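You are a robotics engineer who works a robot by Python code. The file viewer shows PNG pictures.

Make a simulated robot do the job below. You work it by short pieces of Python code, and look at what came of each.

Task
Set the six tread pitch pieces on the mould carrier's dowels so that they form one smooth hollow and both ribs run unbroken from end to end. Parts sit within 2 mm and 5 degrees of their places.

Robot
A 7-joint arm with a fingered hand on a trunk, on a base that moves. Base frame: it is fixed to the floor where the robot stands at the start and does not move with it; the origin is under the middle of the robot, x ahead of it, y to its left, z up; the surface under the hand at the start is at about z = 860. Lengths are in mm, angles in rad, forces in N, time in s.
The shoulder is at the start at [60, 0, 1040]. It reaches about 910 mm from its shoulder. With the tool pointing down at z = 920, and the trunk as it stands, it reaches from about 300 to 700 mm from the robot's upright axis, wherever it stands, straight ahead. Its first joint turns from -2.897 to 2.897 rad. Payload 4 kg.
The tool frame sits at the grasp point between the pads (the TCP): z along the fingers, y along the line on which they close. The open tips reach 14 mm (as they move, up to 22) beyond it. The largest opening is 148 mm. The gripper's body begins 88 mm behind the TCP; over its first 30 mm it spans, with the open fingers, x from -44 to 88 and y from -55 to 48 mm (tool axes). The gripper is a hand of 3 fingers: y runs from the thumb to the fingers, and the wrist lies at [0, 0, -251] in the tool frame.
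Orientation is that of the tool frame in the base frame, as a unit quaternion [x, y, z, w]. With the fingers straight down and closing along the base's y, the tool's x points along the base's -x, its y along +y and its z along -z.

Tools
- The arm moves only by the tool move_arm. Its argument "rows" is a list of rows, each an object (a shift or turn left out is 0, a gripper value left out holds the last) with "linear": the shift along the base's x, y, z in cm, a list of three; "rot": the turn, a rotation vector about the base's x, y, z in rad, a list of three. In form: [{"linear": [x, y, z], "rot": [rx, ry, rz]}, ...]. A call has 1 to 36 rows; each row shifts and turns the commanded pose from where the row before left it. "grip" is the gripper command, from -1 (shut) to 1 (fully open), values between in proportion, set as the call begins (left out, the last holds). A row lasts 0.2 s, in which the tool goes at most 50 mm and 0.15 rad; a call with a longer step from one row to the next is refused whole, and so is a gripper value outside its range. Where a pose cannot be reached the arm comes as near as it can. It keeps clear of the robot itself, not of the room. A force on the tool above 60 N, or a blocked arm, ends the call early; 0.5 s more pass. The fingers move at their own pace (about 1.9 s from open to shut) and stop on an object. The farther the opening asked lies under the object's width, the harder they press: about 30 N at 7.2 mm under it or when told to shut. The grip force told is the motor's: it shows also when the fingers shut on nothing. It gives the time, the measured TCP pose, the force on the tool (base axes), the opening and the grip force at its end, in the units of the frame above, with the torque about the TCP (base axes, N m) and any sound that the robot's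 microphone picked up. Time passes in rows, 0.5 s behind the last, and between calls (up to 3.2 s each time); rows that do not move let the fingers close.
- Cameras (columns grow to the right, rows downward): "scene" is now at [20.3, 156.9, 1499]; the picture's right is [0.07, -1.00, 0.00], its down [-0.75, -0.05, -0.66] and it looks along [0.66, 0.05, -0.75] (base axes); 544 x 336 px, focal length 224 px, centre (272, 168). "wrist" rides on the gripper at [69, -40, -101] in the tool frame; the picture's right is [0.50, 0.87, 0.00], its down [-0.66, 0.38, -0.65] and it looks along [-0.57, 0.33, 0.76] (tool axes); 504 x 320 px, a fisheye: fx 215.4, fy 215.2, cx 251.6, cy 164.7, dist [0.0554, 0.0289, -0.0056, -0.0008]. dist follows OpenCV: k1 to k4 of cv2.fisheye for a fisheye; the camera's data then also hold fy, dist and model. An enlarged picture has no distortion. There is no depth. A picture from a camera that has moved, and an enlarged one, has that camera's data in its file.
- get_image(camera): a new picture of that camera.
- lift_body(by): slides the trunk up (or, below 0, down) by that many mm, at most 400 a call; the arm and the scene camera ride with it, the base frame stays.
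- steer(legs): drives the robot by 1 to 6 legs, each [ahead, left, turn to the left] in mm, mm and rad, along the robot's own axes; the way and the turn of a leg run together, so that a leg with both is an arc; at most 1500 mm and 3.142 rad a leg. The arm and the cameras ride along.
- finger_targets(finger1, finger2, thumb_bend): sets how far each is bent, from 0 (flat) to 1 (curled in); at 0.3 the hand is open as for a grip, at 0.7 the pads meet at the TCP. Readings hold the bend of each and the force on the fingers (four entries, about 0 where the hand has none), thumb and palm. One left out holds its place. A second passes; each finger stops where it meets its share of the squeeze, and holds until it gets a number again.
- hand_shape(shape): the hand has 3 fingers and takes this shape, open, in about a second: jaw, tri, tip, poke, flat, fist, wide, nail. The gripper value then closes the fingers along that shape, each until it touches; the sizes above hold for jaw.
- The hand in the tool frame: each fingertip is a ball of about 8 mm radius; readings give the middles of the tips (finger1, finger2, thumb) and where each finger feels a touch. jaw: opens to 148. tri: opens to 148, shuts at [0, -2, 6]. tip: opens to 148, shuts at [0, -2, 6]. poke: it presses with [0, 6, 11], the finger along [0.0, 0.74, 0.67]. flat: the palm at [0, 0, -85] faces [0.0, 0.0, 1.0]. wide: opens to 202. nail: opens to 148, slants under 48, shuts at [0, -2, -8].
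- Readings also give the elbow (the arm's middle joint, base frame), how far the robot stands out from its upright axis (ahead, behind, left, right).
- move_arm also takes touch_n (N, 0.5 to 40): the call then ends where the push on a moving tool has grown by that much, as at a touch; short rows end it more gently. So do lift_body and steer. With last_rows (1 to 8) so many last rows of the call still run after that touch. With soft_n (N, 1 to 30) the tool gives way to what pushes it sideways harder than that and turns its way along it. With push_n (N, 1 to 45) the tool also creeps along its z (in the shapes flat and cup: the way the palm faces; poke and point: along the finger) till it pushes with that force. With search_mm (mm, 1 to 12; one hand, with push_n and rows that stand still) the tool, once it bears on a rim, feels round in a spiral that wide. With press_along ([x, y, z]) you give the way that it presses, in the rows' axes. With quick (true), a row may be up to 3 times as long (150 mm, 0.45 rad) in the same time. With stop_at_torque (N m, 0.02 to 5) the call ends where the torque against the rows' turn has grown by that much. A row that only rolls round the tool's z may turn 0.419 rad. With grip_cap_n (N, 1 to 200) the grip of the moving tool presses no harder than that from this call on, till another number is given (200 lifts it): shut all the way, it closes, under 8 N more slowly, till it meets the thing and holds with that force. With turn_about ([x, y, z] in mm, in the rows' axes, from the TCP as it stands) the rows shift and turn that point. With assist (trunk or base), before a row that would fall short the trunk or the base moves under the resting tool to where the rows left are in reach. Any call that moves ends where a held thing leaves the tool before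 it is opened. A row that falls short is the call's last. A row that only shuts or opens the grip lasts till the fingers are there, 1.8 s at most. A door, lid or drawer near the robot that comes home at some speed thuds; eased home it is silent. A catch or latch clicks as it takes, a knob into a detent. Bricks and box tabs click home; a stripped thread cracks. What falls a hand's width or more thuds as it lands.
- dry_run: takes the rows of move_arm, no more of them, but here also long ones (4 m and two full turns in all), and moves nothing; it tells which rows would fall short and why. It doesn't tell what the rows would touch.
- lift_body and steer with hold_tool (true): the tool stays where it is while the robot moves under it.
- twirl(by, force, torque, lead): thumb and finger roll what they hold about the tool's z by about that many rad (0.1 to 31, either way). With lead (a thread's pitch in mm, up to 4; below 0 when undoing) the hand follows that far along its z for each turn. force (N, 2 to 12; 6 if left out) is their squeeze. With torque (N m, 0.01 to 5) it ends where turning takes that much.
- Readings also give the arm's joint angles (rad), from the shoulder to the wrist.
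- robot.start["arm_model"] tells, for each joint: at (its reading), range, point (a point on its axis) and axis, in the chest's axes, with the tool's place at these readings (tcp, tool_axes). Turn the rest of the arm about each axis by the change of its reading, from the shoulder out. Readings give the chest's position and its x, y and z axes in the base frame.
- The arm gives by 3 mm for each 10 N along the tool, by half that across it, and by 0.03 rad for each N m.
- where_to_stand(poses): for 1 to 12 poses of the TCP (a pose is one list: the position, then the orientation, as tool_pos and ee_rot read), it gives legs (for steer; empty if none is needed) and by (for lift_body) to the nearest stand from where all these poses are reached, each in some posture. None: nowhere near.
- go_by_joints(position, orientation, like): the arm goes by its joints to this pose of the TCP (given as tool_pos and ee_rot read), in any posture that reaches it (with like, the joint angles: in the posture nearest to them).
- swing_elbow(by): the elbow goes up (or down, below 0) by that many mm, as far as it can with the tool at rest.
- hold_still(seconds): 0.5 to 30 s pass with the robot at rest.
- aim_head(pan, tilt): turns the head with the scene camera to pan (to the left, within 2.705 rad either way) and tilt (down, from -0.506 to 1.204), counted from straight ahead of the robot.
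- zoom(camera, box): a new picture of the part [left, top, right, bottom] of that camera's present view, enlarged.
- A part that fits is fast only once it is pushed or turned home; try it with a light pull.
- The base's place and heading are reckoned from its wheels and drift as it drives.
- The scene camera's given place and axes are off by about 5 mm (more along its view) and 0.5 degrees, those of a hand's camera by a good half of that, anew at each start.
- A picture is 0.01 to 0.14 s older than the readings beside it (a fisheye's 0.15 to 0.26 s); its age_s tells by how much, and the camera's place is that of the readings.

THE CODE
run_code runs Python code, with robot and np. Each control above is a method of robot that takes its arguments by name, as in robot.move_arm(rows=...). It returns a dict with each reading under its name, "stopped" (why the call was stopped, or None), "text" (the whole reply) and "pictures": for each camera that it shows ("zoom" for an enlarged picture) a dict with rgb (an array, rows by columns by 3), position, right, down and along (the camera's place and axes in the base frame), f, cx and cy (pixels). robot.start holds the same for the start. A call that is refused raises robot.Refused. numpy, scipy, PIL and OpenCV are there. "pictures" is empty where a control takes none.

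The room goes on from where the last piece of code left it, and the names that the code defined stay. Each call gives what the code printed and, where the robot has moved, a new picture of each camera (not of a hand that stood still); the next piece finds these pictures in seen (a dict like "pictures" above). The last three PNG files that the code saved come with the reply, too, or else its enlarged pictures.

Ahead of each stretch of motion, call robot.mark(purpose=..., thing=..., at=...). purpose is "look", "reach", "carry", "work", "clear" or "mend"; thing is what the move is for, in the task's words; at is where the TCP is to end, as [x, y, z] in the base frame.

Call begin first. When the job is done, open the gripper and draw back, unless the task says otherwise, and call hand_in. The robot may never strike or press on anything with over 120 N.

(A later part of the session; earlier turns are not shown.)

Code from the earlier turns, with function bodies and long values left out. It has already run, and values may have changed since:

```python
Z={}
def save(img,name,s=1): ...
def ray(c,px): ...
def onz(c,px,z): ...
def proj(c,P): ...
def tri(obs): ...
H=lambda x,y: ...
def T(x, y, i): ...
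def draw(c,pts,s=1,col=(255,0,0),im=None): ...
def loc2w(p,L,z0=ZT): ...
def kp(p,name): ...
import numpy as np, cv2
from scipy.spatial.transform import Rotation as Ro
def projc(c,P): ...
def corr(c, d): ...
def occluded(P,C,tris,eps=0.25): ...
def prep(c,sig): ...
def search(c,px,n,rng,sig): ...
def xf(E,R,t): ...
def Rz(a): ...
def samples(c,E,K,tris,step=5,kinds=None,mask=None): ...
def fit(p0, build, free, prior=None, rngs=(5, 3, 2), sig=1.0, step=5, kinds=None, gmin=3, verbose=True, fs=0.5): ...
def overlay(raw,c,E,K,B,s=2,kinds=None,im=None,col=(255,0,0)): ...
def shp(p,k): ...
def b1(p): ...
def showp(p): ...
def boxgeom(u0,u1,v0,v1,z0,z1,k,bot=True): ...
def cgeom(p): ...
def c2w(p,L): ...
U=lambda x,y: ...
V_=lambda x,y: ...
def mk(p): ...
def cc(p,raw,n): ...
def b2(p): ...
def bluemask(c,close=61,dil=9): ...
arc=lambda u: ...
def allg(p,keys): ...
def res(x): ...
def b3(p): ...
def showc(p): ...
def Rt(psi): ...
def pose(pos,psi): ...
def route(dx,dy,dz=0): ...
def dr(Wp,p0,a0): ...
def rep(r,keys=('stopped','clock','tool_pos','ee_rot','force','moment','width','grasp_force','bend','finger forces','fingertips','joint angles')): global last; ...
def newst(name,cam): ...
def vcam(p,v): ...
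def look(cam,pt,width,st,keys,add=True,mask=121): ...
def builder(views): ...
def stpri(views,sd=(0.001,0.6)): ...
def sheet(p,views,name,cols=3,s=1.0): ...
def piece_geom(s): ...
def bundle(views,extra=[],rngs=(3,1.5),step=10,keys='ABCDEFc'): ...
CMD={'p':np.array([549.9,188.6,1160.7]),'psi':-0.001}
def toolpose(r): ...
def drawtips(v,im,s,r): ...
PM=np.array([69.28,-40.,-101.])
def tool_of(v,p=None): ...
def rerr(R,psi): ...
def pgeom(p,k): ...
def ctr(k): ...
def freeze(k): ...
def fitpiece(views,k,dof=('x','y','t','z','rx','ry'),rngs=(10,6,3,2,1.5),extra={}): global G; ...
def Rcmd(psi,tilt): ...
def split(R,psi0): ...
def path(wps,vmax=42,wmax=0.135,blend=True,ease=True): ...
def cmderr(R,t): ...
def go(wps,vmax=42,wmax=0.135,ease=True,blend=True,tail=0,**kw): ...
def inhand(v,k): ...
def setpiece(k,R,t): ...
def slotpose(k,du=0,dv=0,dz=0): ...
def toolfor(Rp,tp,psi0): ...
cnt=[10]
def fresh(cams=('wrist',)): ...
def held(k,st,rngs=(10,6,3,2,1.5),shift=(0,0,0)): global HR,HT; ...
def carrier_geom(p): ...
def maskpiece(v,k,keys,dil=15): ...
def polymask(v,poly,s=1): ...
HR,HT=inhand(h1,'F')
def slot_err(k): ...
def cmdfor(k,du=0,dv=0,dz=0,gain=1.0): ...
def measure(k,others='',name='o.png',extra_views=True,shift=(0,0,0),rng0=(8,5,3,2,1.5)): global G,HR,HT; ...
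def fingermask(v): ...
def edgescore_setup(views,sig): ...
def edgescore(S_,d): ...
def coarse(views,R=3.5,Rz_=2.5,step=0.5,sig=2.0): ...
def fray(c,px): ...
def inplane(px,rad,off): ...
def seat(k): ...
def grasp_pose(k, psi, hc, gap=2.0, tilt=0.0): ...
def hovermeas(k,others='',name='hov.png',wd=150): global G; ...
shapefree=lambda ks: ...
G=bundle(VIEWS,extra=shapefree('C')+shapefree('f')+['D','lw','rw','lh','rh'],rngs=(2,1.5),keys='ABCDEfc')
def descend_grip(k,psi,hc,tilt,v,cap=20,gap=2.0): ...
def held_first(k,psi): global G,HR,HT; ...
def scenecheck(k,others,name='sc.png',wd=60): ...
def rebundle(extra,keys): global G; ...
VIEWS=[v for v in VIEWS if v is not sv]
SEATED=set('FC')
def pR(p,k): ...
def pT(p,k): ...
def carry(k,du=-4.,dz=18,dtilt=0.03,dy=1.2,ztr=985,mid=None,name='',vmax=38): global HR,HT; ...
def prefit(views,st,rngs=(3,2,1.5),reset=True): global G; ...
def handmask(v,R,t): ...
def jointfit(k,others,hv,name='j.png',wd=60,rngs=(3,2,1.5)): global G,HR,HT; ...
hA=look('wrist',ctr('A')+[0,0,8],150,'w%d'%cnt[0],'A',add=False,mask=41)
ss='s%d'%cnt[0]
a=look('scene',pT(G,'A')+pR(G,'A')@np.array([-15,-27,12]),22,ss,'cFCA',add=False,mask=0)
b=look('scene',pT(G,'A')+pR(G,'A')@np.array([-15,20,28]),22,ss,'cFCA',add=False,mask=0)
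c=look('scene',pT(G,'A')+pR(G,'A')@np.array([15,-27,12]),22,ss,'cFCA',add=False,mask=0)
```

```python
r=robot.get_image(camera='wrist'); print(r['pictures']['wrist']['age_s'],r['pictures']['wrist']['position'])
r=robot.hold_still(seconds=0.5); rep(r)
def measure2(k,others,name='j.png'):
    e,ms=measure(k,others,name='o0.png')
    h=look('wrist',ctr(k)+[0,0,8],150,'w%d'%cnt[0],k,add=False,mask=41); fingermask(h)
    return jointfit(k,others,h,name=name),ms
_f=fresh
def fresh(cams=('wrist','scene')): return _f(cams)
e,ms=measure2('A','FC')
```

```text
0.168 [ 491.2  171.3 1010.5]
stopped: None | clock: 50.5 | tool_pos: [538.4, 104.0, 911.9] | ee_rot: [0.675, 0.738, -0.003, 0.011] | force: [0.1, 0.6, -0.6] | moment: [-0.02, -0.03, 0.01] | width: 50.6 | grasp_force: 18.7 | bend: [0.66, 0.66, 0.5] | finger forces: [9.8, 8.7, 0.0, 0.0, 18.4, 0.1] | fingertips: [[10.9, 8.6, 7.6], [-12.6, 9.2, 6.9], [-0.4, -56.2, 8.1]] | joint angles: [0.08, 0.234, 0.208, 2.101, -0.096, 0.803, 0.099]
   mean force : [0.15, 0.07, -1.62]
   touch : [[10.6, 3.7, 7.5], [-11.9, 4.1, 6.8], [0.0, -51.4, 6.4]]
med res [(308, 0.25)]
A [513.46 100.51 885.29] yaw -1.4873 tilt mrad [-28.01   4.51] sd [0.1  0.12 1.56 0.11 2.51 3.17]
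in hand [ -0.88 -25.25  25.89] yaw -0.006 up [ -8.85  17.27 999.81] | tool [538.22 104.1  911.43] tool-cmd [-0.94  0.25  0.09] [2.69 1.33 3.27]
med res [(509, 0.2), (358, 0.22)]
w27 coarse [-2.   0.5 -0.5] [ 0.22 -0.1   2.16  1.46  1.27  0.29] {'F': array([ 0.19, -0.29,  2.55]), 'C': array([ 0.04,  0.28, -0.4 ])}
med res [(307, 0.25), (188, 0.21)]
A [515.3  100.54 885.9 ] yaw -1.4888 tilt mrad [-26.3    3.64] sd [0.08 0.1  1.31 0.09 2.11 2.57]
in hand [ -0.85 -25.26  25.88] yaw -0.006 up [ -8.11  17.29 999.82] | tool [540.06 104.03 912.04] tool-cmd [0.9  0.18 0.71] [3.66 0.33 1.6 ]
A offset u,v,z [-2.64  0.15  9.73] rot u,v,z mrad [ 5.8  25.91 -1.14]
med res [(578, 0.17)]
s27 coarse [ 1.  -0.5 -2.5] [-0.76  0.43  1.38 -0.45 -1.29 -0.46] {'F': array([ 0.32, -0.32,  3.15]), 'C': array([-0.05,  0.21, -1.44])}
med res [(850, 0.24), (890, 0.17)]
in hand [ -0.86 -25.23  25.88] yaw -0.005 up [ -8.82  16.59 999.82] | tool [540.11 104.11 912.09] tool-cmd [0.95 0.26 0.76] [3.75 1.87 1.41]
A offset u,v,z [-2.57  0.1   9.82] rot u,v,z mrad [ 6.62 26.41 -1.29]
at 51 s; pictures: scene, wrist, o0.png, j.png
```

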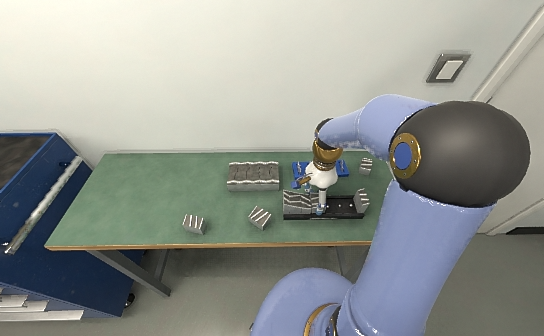

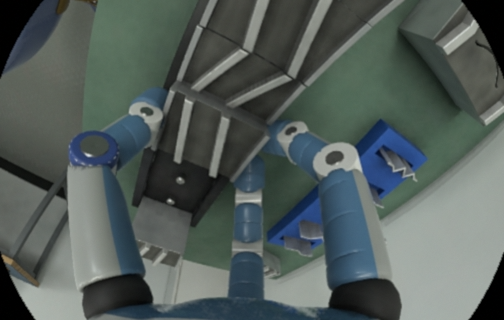

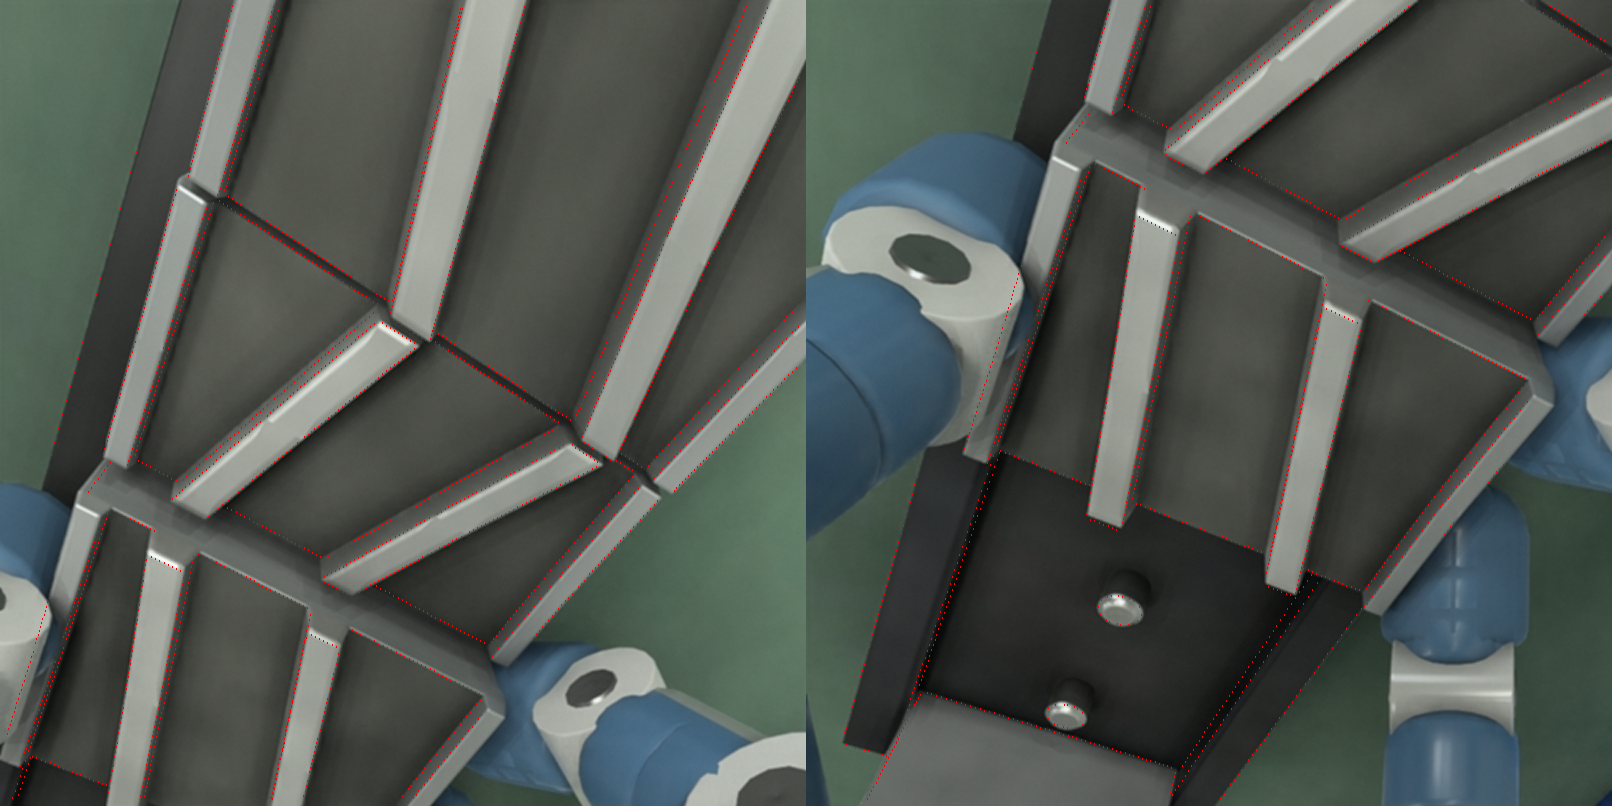

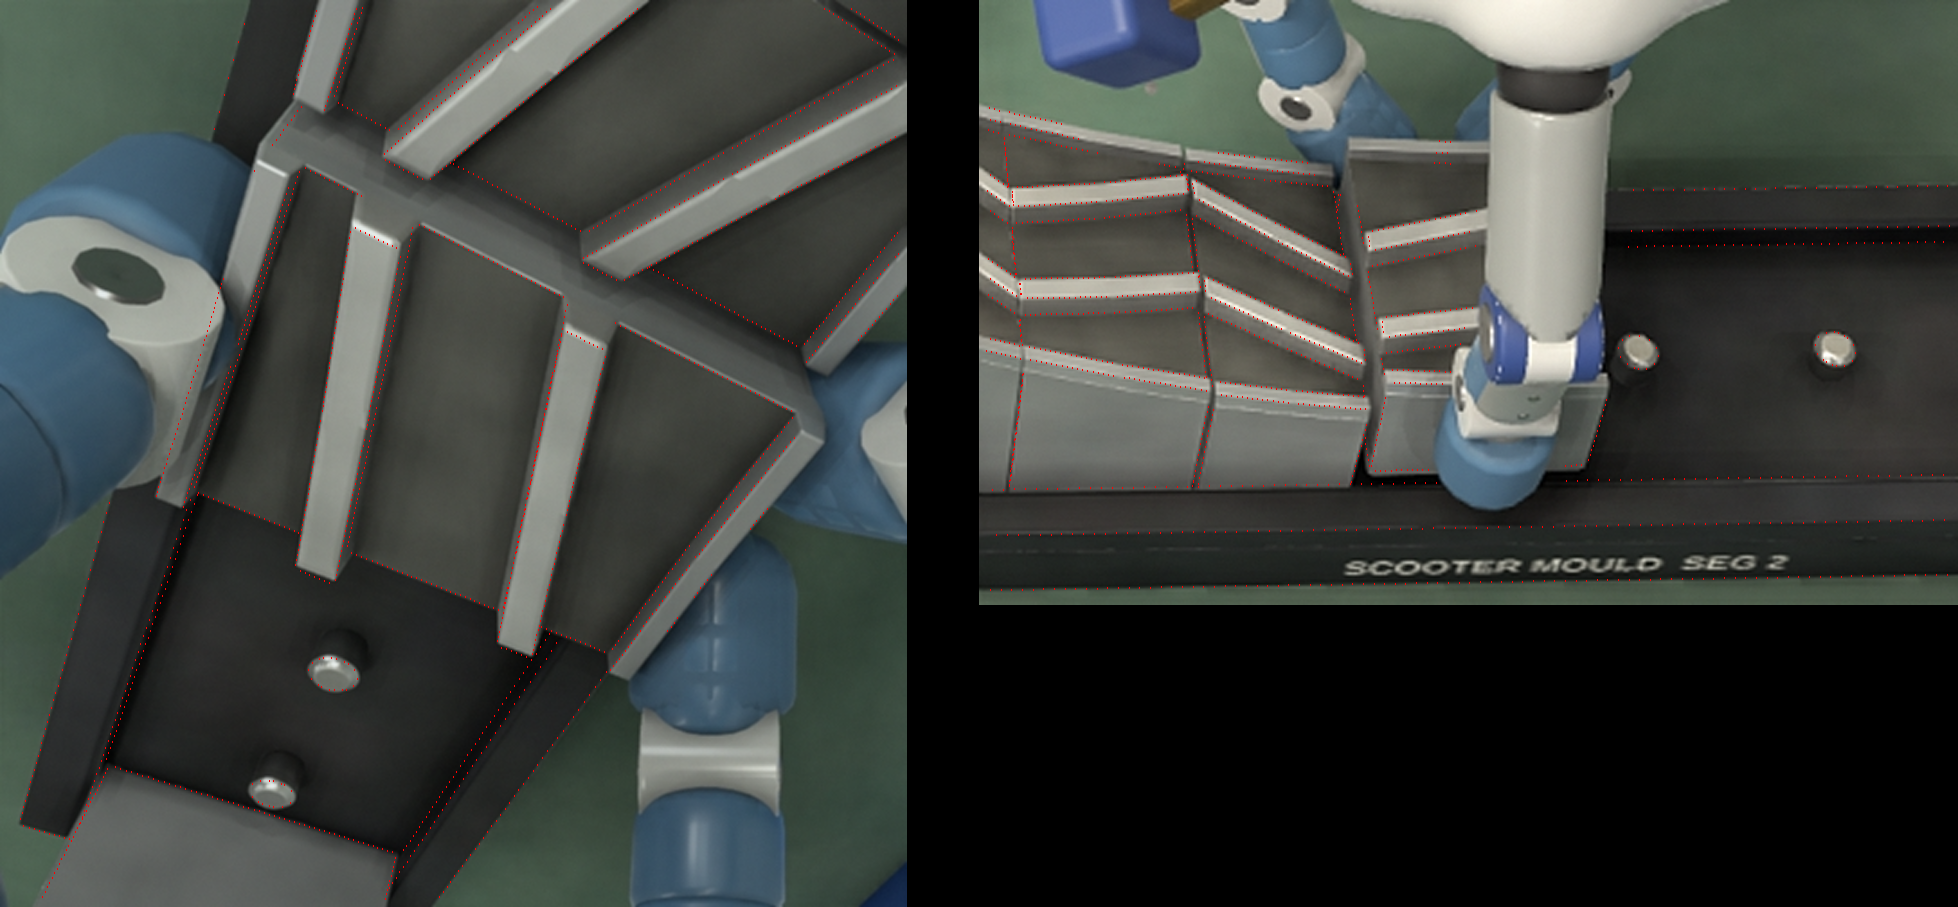

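```python
w1=cmdfor('A',du=0.1,dz=9.5,gain=0.9); w2=cmdfor('A',du=0.0,dz=-1.2,gain=0.9)
r=go([w1,w2],vmax=1.9,wmax=0.015,blend=False,ease=False,touch_n=8,tail=3)
```

```text
stopped: None | clock: 52.9 | tool_pos: [538.2, 106.1, 902.6] | ee_rot: [0.675, 0.738, 0.007, 0.005] | force: [-2.7, 1.6, -1.2] | moment: [0.05, -0.04, -0.05] | width: 50.4 | grasp_force: 16.8 | bend: [0.66, 0.65, 0.49] | finger forces: [10.9, 4.7, 0.0, 0.1, 17.3, 0.0] | fingertips: [[10.7, 11.3, 6.6], [-12.7, 10.5, 6.6], [0.4, -53.8, 7.6]] | joint angles: [0.094, 0.246, 0.211, 2.122, -0.072, 0.761, 0.073]
   mean force : [-1.45, 2.23, -1.27]
   touch : [[10.9, 5.6, 6.6], [-12.1, 6.1, 6.1], [0.4, -49.7, 6.5]]
   joints allow a turn about the tool's z of : [3.142, -4.014]
rows 11 cmd {'p': array([538.94, 105.83, 900.48]), 'psi': np.float64(-1.48364347436586), 'tilt': array([0.02, 0.  , 0.  ])} meas-cmd [-0.74  0.27  2.12] [-0.26  0.32  1.96]
at 53 s; pictures: scene, wrist
```

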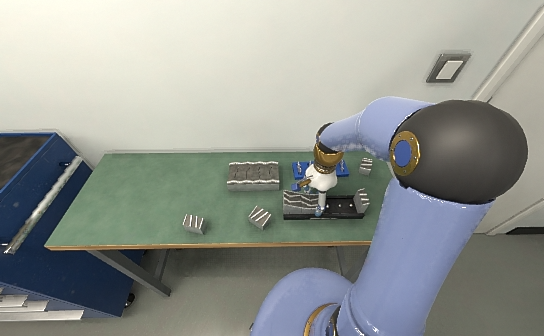

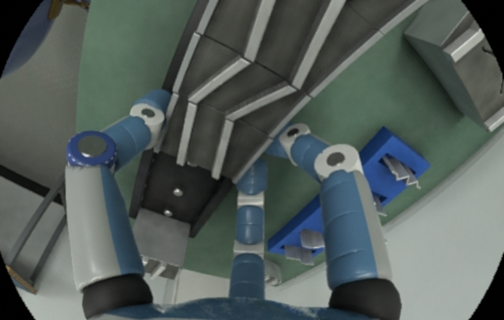

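```python
import os
def measure2(k,others,name='j.png'):
    e,ms=measure(k,others,name='o0.png'); os.remove('o0.png')
    h=look('wrist',ctr(k)+[0,0,8],150,'w%d'%cnt[0],k,add=False,mask=41); fingermask(h)
    return jointfit(k,others,h,name=name),ms
e,ms=measure2('A','FC')
```

```text
med res [(316, 0.25)]
A [514.62 102.17 877.25] yaw -1.4940 tilt mrad [-14.8   13.95] sd [0.1  0.13 1.53 0.11 2.68 3.08]
in hand [ -0.69 -23.71  24.96] yaw -0.011 up [-16.29  32.53 999.34] | tool [537.75 104.84 902.62] tool-cmd [-1.19 -0.99  2.13] [0.47 0.13 0.92]
med res [(481, 0.21), (355, 0.25)]
w28 coarse [-1.  -0.5  0.5] [ 0.67  0.4   2.11  0.82 -0.08  0.33] {'F': array([ 0.19, -0.26,  2.82]), 'C': array([ 0.07,  0.29, -0.41])}
med res [(314, 0.23), (214, 0.23)]
A [515.46 102.68 876.89] yaw -1.4951 tilt mrad [-13.46  11.93] sd [0.08 0.1  1.27 0.09 2.24 2.6 ]
in hand [ -0.69 -23.68  24.95] yaw -0.011 up [-16.6   31.5  999.37] | tool [538.54 105.28 902.27] tool-cmd [-0.41 -0.55  1.79] [ 2.01 -0.86 -0.39]
A offset u,v,z [-0.52 -0.19  0.72] rot u,v,z mrad [12.96 12.47 -7.41]
med res [(507, 0.16)]
s28 coarse [ 1.  -0.5 -2.5] [-0.25  0.5   1.45 -0.51 -0.93 -0.69] {'F': array([ 0.29, -0.28,  3.68]), 'C': array([-0.11,  0.25, -0.6 ])}
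med res [(884, 0.27), (816, 0.16)]
in hand [ -0.81 -23.63  25.04] yaw -0.010 up [-17.68  30.58 999.38] | tool [538.57 105.38 902.31] tool-cmd [-0.38 -0.45  1.82] [ 2.27  0.95 -0.57]
A offset u,v,z [-0.52 -0.23  0.71] rot u,v,z mrad [13.82 13.14 -7.33]
at 53 s; pictures: j.png
```

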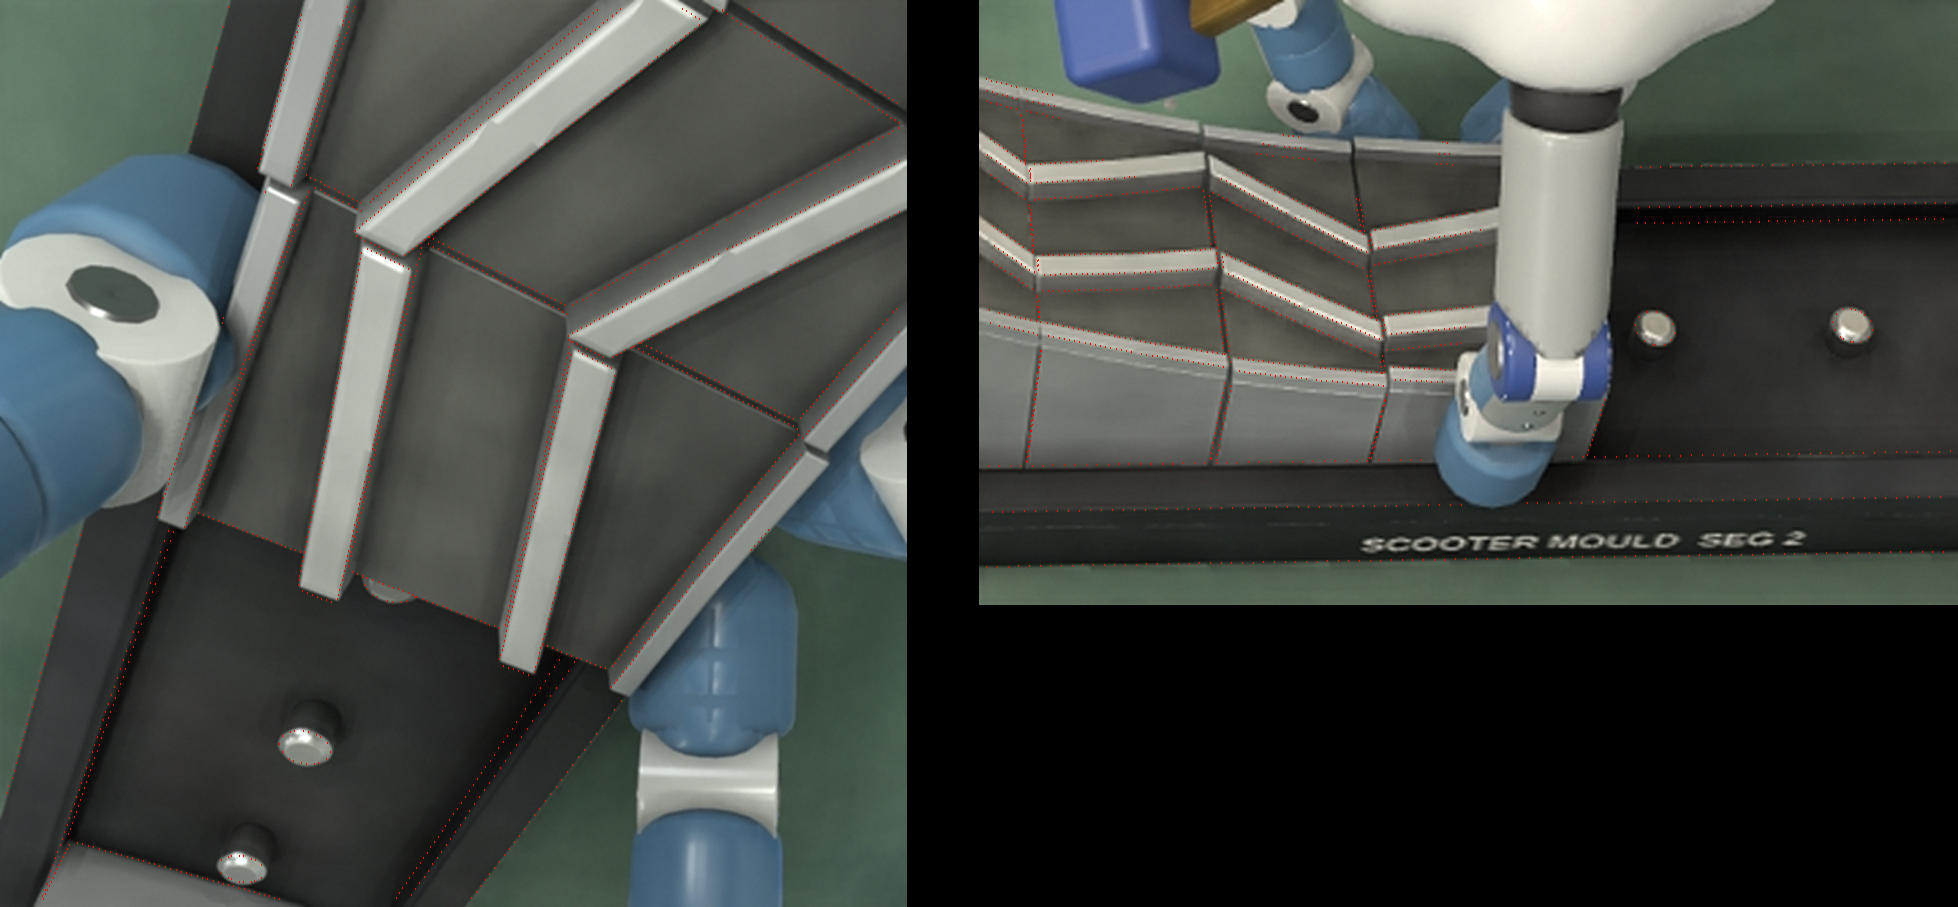

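```python
robot.mark(purpose='clear',thing='third tread pitch piece',at=[float(x) for x in CMD['p']+[3,0,60]])
r=robot.finger_targets(finger1=0.565,finger2=0.565,thumb_bend=0.30); rep(r)
```

```text
stopped: None | clock: 54.2 | tool_pos: [538.2, 105.6, 901.4] | ee_rot: [0.675, 0.738, 0.006, 0.006] | force: [-0.1, -1.1, 0.3] | moment: [0.03, 0.01, 0.0] | width: 81.2 | grasp_force: 0.0 | bend: [0.56, 0.56, 0.34] | finger forces: [0.0, 0.0, 0.1, 0.0, 0.0, 0.0] | fingertips: [[28.4, 16.6, 5.4], [-28.8, 17.0, 6.4], [0.0, -73.6, 8.3]] | joint angles: [0.093, 0.248, 0.209, 2.121, -0.073, 0.763, 0.073]
   mean force : [-0.33, 0.57, -0.29]
at 54 s; pictures: scene, wrist
```

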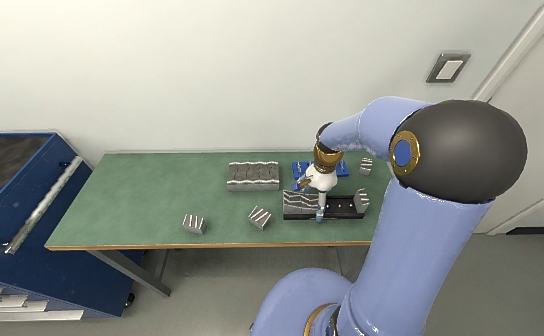

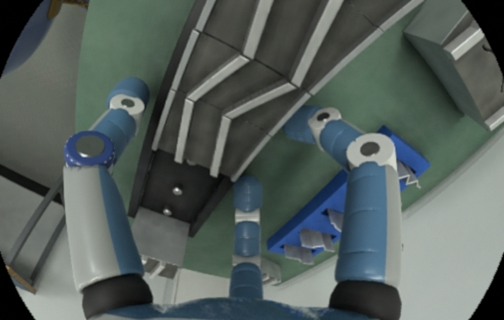

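```python
e,ms=measure2('A','FC')
Sc=vcam(G,VIEWS[4])
for n,px in [('tray near right',(388,297)),('tray far right top',(341,121)),('blade top',(312,106))]:
    print(n,[onz(cc(G,Z['R'],'s'),H(*px),z) for z in ((860,) if 'near' in n else (874,) if 'far' in n else (890,900))])
gp=grasp_pose('E',G['Et']-np.pi,20.5,gap=2.0,tilt=-0.03); print(gp)
Rg=Rcmd(gp[1],gp[2]); print(np.array(last['fingertips'])@Rg.T+gp[0])
```

```text
med res [(344, 0.21)]
A [513.56 103.18 876.36] yaw -1.4849 tilt mrad [-11.89   3.28] sd [0.09 0.11 1.44 0.09 2.61 2.98]
in hand [  0.23 -25.2   25.27] yaw -0.001 up [-13.78  21.91 999.67] | tool [538.24 105.05 902.07] tool-cmd [-0.71 -0.78  1.58] [-0.07 -0.19  0.2 ]
med res [(484, 0.22), (380, 0.24)]
w29 coarse [-1.5  1.   0.5] [0.45 1.24 0.41 0.65 1.01 0.55] {'F': array([ 0.25, -0.29,  2.75]), 'C': array([0.12, 0.25, 0.21])}
med res [(344, 0.22), (222, 0.16)]
A [514.86 102.8  876.59] yaw -1.4842 tilt mrad [-10.4    2.35] sd [0.07 0.09 1.2  0.07 2.19 2.48]
in hand [  0.26 -25.19  25.25] yaw -0.001 up [-13.35  21.67 999.68] | tool [539.52 104.63 902.3 ] tool-cmd [ 0.57 -1.2   1.82] [ 0.99 -0.92  0.73]
A offset u,v,z [-0.34  0.4   0.43] rot u,v,z mrad [ 3.23 10.16  3.46]
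med res [(486, 0.14)]
s29 coarse [ 0.5 -0.5 -1.5] [-0.32 -0.24  1.66 -0.21 -1.09 -2.24] {'F': array([ 0.31, -0.26,  2.09]), 'C': array([-0.12,  0.28, -0.6 ])}
med res [(960, 0.26), (847, 0.15)]
in hand [  0.17 -25.13  25.3 ] yaw -0.001 up [-14.3   19.41 999.71] | tool [539.53 104.48 902.26] tool-cmd [ 0.58 -1.35  1.78] [ 1.31 -0.88  0.56]
A offset u,v,z [-0.57  0.34  0.34] rot u,v,z mrad [ 0.97 10.77  3.52]
tray near right [array([662.75, -29.69, 860.  ])]
tray far right top [array([733.64, -17.46, 874.  ])]
blade top [array([722.52,  -3.94, 890.  ]), array([711.13,  -1.42, 900.  ])]
(array([ 732.51, -103.65,  886.65]), np.float64(-1.8901578647283237), array([-0.03,  0.  ,  0.  ]))
[[ 757.03  -81.85  880.76]
 [ 739.42 -136.27  879.74]
 [ 662.43  -80.48  880.56]]
at 54 s; pictures: j.png
```

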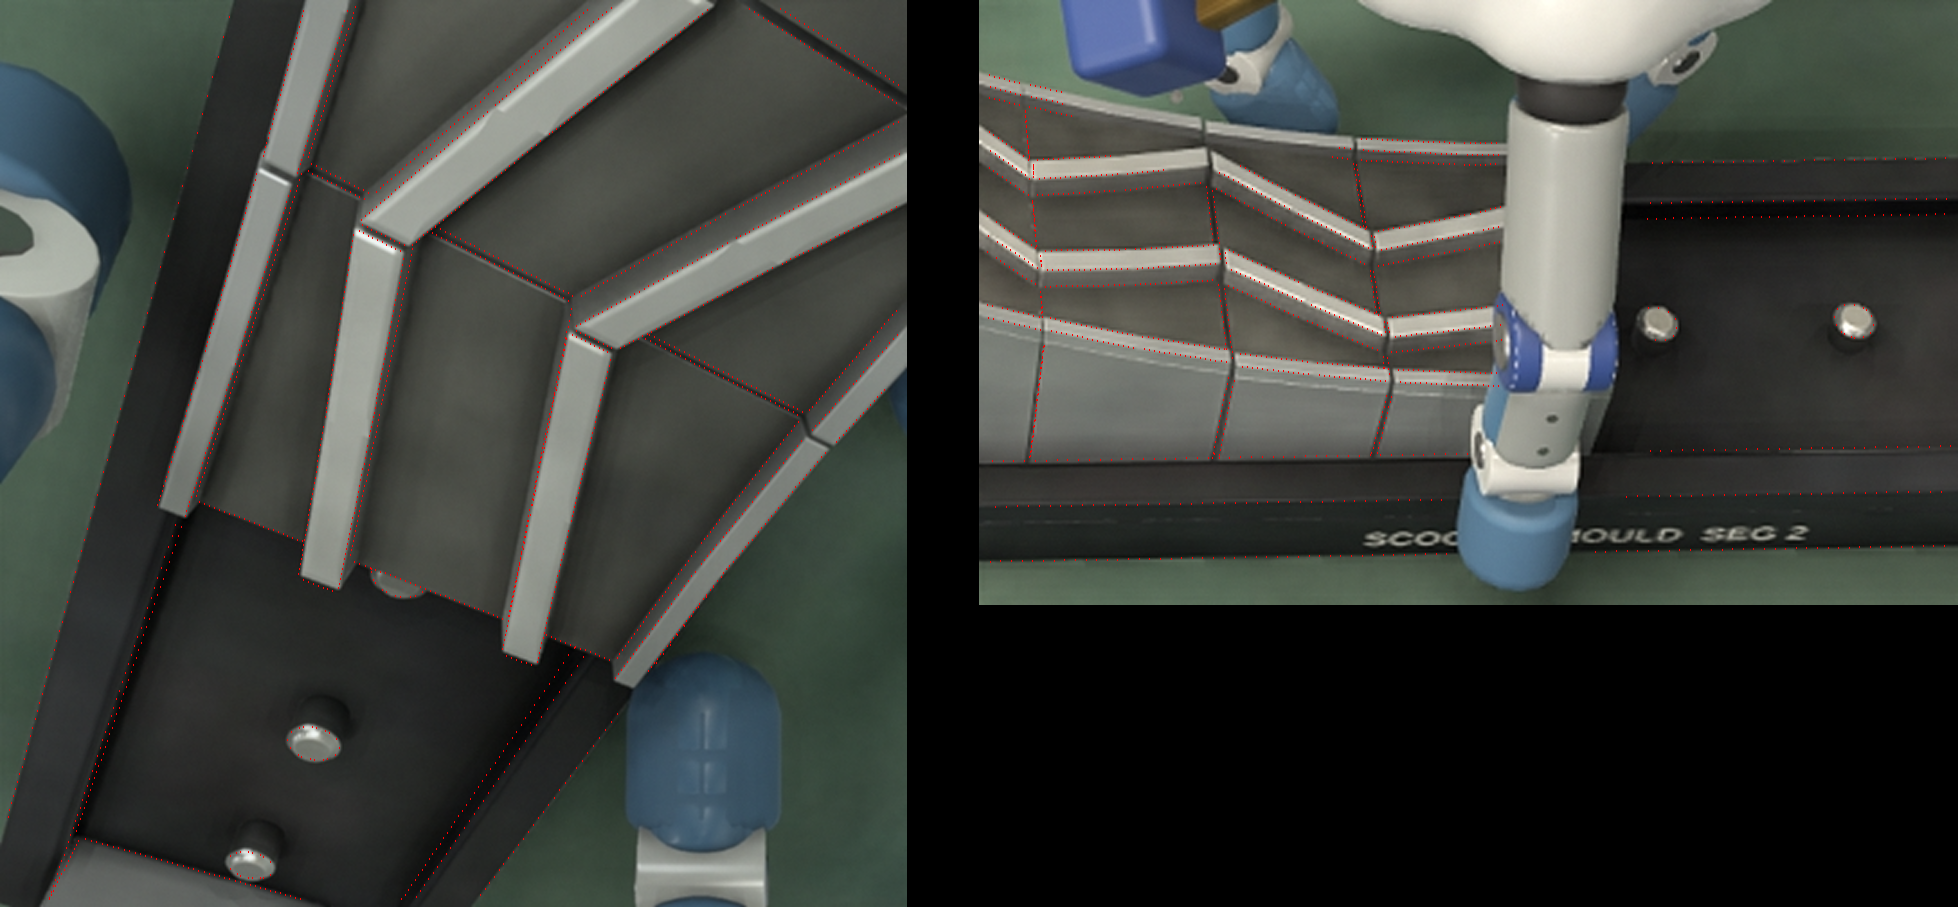

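```python
SEATED.add('A')
p0=CMD['p'].copy(); a0=CMD['psi']
wps=[(p0+[3,0,30],a0),(p0+[8,-3,68],a0-0.02),(np.r_[p0[:2]+[100,-105],975],a0-0.22),(np.r_[gp[0][:2]+[-10,10],955],gp[1]+0.02,gp[2]),(np.r_[gp[0][:2],925],gp[1],gp[2])]
rows,_=path(wps,vmax=36); t_=robot.dry_run(rows=rows)['text']; print(len(rows),t_)
if t_.startswith('every row'):
    robot.mark(purpose='reach',thing='fourth tread pitch piece (low, far right)',at=[float(x) for x in gp[0]])
    r=go(wps,vmax=36,tail=2)
```

```text
12 every row is in reach
fingertips at the last pose, as now bent (base frame): [[757.0, -81.0, 919.0], [739.0, -136.0, 919.0], [661.0, -80.0, 920.0]]
stopped: None | clock: 57.1 | tool_pos: [730.8, -102.3, 925.5] | ee_rot: [0.809, 0.587, -0.007, -0.013] | force: [-0.2, 0.3, -0.1] | moment: [-0.02, -0.01, -0.04] | width: 93.5 | grasp_force: 0.0 | bend: [0.56, 0.56, 0.31] | finger forces: [0.0, 0.1, 0.1, 0.0, 0.0, 0.0] | fingertips: [[28.4, 16.6, 5.4], [-28.8, 17.0, 6.4], [0.3, -87.4, 3.9]] | joint angles: [0.33, 0.853, 0.066, 1.009, -0.047, 1.311, 0.04]
   mean force : [0.21, -0.35, 0.18]
   joints allow a turn about the tool's z of : [3.316, -3.316]
rows 14 cmd {'p': array([ 732.51, -103.65,  925.  ]), 'psi': np.float64(-1.8901578647283237), 'tilt': array([-0.03,  0.  ,  0.  ])} meas-cmd [-1.71  1.35  0.5 ] [ 3.52 -1.92  3.89]
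at 57 s; pictures: scene, wrist
```

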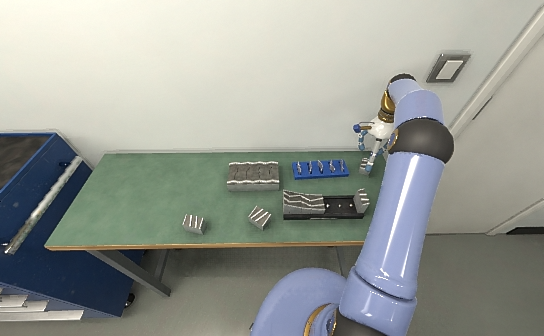

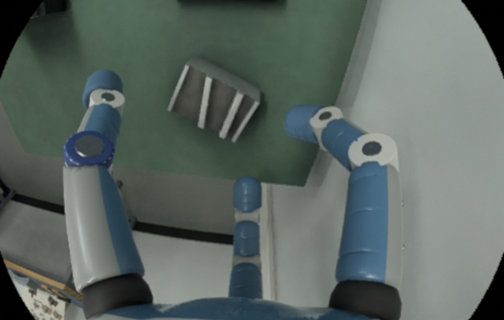

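```python
hv=hovermeas('E','',wd=150)
def localfit(k,hv):
    # pose and shape of one piece from all its views; the cameras stay as calibrated
    global G
    vs=[v for v in VIEWS if k in v['keys']]; pri=stpri([hv],sd=(0.0015,0.8))
    pri.update({n:(G[n],0.4) for n in shapefree(k)})
    G=fit(G,builder(vs),[k+n for n in 'xyt']+list(pri),prior=pri,rngs=(2,1.5),step=7)
    print(k,np.array([G[k+n] for n in ('x','y','t','w','h0','h1','a0','b0','a1','b1')]))
    R,t=tool_of(hv); print('tool-cmd',*cmderr(R,t)); sheet(G,[hv],'hov.png',cols=1,s=1.7)
localfit('E',hv)
```

```text
med res [(224, 0.19)]
w30 coarse [1.  1.  1.5] [-0.1   0.55 -0.34 -1.3  -0.39  1.8 ] {}
med res [(233, 0.23), (222, 0.23), (221, 0.21), (263, 0.12)]
E [702.51 -93.71   1.25  35.28  28.34  25.87 -17.02  -0.01 -13.13   9.79]
tool-cmd [-2.09 -0.06  0.16] [ 3.15 -1.3   3.36]
at 57 s; pictures: hov.png
```

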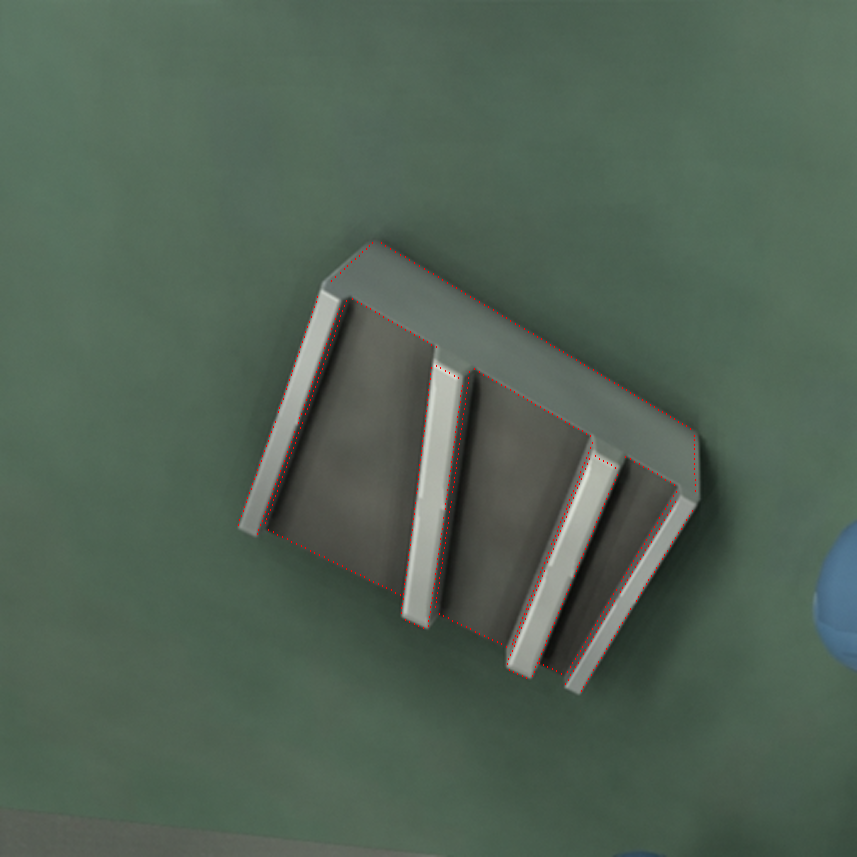

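```python
r=descend_grip('E',G['Et']-np.pi,20.5,-0.03,hv)
if r['stopped'] is None and max(r['finger forces'])<1.5:
    r=robot.finger_targets(finger1=0.675,finger2=0.675,thumb_bend=0.52); rep(r)
```

```text
grasp (array([ 732.2 , -103.56,  886.65]), np.float64(-1.8911738877510722), array([-0.03,  0.  ,  0.  ])) cmd [ 733.66 -103.51  886.54]
stopped: None | clock: 59.2 | tool_pos: [732.8, -104.0, 886.4] | ee_rot: [0.809, 0.588, -0.007, -0.013] | force: [0.0, -0.1, 0.2] | moment: [0.02, 0.01, 0.02] | width: 93.5 | grasp_force: 0.0 | bend: [0.56, 0.56, 0.31] | finger forces: [0.0, 0.0, 0.0, 0.1, 0.0, 0.0] | fingertips: [[28.4, 16.6, 5.4], [-28.8, 17.0, 6.4], [0.3, -87.4, 3.9]] | joint angles: [0.33, 0.892, 0.063, 1.056, -0.047, 1.222, 0.04]
   joints allow a turn about the tool's z of : [3.316, -3.316]
rows 5 cmd {'p': array([ 733.66, -103.51,  886.54]), 'psi': np.float64(-1.8911738877510722), 'tilt': array([-0.03,  0.  ,  0.  ])} meas-cmd [-0.86 -0.49 -0.14] [ 3.53 -1.94  6.53]
stopped: None | clock: 60.5 | tool_pos: [732.7, -104.0, 886.9] | ee_rot: [0.809, 0.588, -0.007, -0.013] | force: [-0.8, 0.5, 0.9] | moment: [0.03, -0.03, -0.02] | width: 54.0 | grasp_force: 6.9 | bend: [0.65, 0.65, 0.51] | finger forces: [3.8, 3.2, 0.0, 0.0, 8.0, 0.0] | fingertips: [[12.6, 10.4, 6.9], [-13.2, 10.1, 6.7], [0.0, -57.2, 9.3]] | joint angles: [0.33, 0.892, 0.063, 1.056, -0.047, 1.222, 0.04]
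   mean force : [-0.5, 0.17, -0.08]
   touch : [[13.6, 4.1, 7.7], [-13.9, 4.0, 7.0], [0.5, -51.3, 5.3]]
at 60 s; pictures: scene, wrist
```

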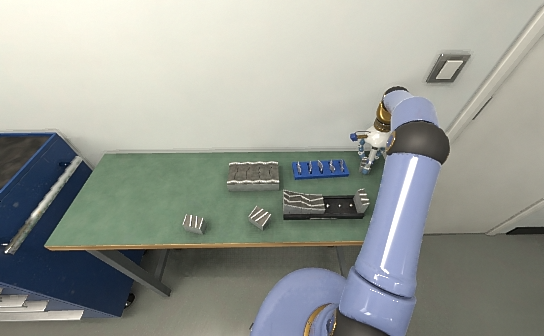

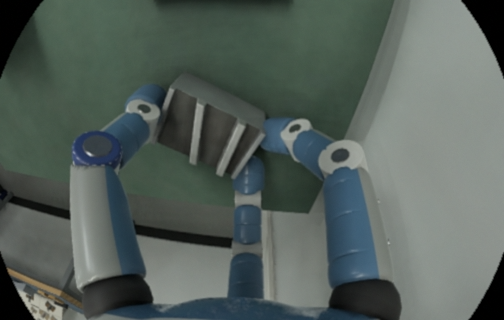

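```python
v=held_first('E',CMD['psi'])
```

```text
med res [(336, 0.2)]
E [708.24 -94.09 859.61] yaw 1.2554 tilt mrad [6.81 1.28] sd [0.11 0.08 1.89 0.11 2.55 4.07]
0.02 [-2.  1. -2.] 458.5337615768033
med res [(336, 0.2)]
E [708.22 -94.08 859.62] yaw 1.2552 tilt mrad [6.95 2.03] sd [0.11 0.08 1.89 0.11 2.56 4.07]
0.07 [-2.  2. -2.] 458.36462289500594
med res [(336, 0.2)]
E [708.2  -94.07 859.63] yaw 1.2550 tilt mrad [7.11 2.69] sd [0.11 0.08 1.9  0.11 2.56 4.08]
0.12 [-2.  2. -2.] 457.9149263715405
in hand [  0.75 -25.42  27.71] yaw 3.141 up [ -0.08 -24.69 999.7 ] | tool [ 732.85 -103.08  886.59] tool-cmd [-0.8   0.43  0.06] [ 5.22 -3.8   5.32]
at 60 s; pictures: held.png
```

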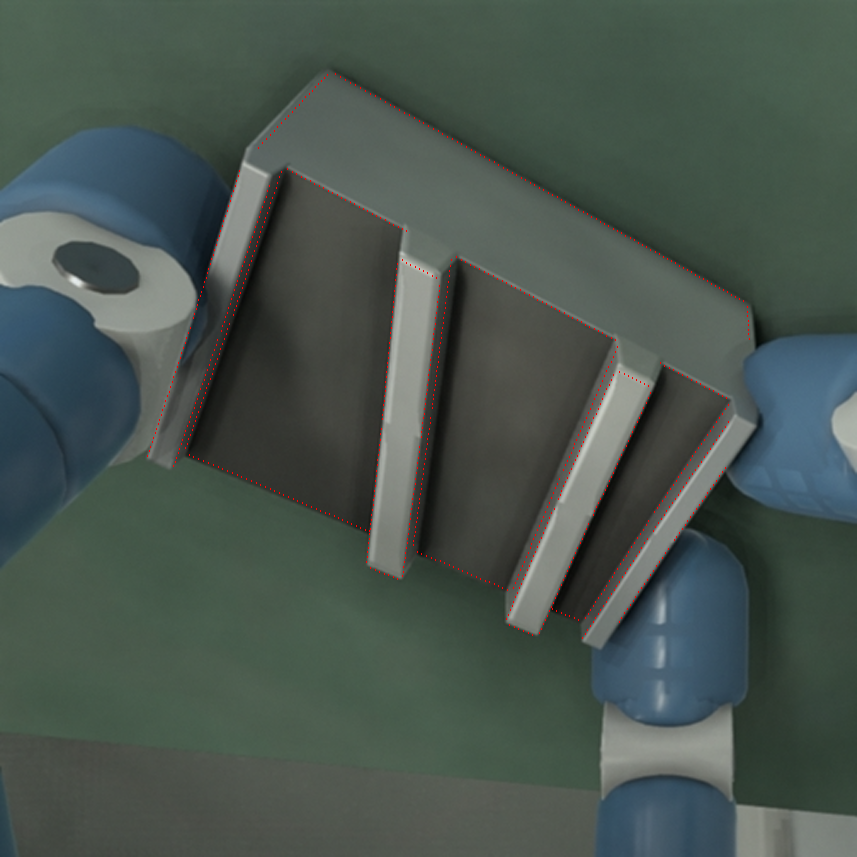

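```python
def carry(k,du=-3.5,dz=13,dtilt=0.035,dy=1.0,ztr=982,mid=None,name='',vmax=34):
    global HR,HT
    HR=Ro.from_rotvec([dtilt,0,0]).as_matrix()@HR; HT=HT+[0,dy-dtilt*20,-0.6]
    hov=toolfor(*slotpose(k,du=du,dz=dz),-1.49); print('hover',hov)
    robot.mark(purpose='carry',thing=name,at=[float(x) for x in toolfor(*slotpose(k),-1.49)[0]])
    p0=CMD['p'].copy(); a0=CMD['psi']; a1=hov[1]; dirn=hov[0][:2]-p0[:2]; L=np.linalg.norm(dirn); dirn/=L
    wps=[(p0+[0,0,10],a0),(p0+[0,0,45],a0)]+(mid(p0,a0,hov) if mid else [(np.r_[p0[:2]+dirn*L*0.3,ztr],a0+(a1-a0)*0.3),(np.r_[hov[0][:2],ztr],a1,hov[2])])+[(hov[0]+[0,0,26],a1,hov[2]),hov]
    rows,_=path(wps,vmax=vmax); t_=robot.dry_run(rows=rows)['text']; print(len(rows),t_)
    if t_.startswith('every row'): return go(wps,vmax=vmax,tail=3)
r=carry('E',name='fourth tread pitch piece to the fourth dowel',vmax=30,ztr=975)
```

```text
hover (array([543.58,  62.14, 916.54]), np.float64(-1.4873494591651641), array([0.01, 0.  , 0.  ]))
13 every row is in reach
fingertips at the last pose, as now bent (base frame): [[552.0, 76.0, 910.0], [554.0, 50.0, 910.0], [486.0, 57.0, 907.0]]
stopped: None | clock: 64.0 | tool_pos: [542.8, 61.5, 917.1] | ee_rot: [0.679, 0.734, 0.002, 0.004] | force: [0.7, -0.3, -2.2] | moment: [-0.01, -0.03, 0.06] | width: 51.9 | grasp_force: 19.3 | bend: [0.66, 0.66, 0.48] | finger forces: [9.6, 9.8, 0.0, 0.0, 19.3, 0.0] | fingertips: [[13.2, 11.2, 6.2], [-11.7, 10.6, 5.4], [-0.1, -54.4, 8.2]] | joint angles: [0.19, 0.232, 0.192, 2.087, -0.063, 0.819, -0.042]
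   mean force : [0.01, 0.16, -1.4]
   touch : [[11.7, 5.4, 5.4], [-12.2, 6.1, 5.9], [0.7, -50.2, 6.8]]
   joints allow a turn about the tool's z of : [4.189, -3.84]
rows 16 cmd {'p': array([543.58,  62.14, 916.54]), 'psi': np.float64(-1.4873494591651641), 'tilt': array([0.01, 0.  , 0.  ])} meas-cmd [-0.78 -0.64  0.56] [-3.38  1.67 -5.65]
at 64 s; pictures: scene, wrist
```

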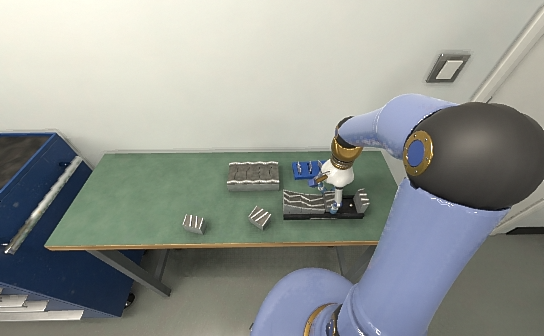

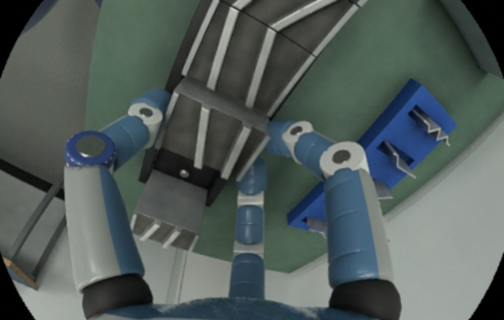

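```python
e,ms=measure2('E','FCA')
```

```text
med res [(319, 0.2)]
E [519.17  61.23 890.4 ] yaw 1.6522 tilt mrad [-6.56  9.85] sd [0.11 0.09 1.87 0.1  2.49 3.62]
in hand [  0.88 -23.57  25.74] yaw -3.140 up [ -4.24  18.28 999.82] | tool [542.53  62.26 916.32] tool-cmd [-1.05  0.12 -0.21] [-1.77  2.24 -3.24]
med res [(548, 0.2), (288, 0.2)]
w32 coarse [-1.   0.5 -0.5] [-1.99 -1.31  0.38  0.39  0.87  0.57] {'F': array([ 0., -0.,  0.]), 'C': array([-0.41,  0.58,  3.04]), 'A': array([0.14, 0.35, 4.28])}
med res [(319, 0.2), (235, 0.23)]
E [520.04  60.34 890.72] yaw 1.6508 tilt mrad [-8.07 10.21] sd [0.09 0.07 1.57 0.08 1.98 2.97]
in hand [  0.91 -23.6   25.71] yaw -3.141 up [ -3.65  19.09 999.81] | tool [543.42  61.37 916.63] tool-cmd [-0.17 -0.77  0.09] [-3.82  1.72 -4.4 ]
E offset u,v,z [-4.09 -1.23 14.55] rot u,v,z mrad [10.83  7.21 -3.13]
med res [(528, 0.17)]
s32 coarse [-0.5  0.5  0.5] [-0.46  0.8   2.06 -0.35 -0.98  0.59] {'F': array([ 0.18, -0.1 , -2.49]), 'C': array([ 0.07,  0.02, -1.02]), 'A': array([-0.49,  0.02,  2.83])}
med res [(748, 0.24), (839, 0.19)]
in hand [  0.96 -23.54  25.76] yaw -3.140 up [ -2.12  16.89 999.86] | tool [543.62  60.89 916.58] tool-cmd [ 0.04 -1.26  0.04] [-1.03  1.05 -6.92]
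E offset u,v,z [-4.42 -1.49 14.44] rot u,v,z mrad [ 7.72  2.95 -5.02]
at 64 s; pictures: j.png
```

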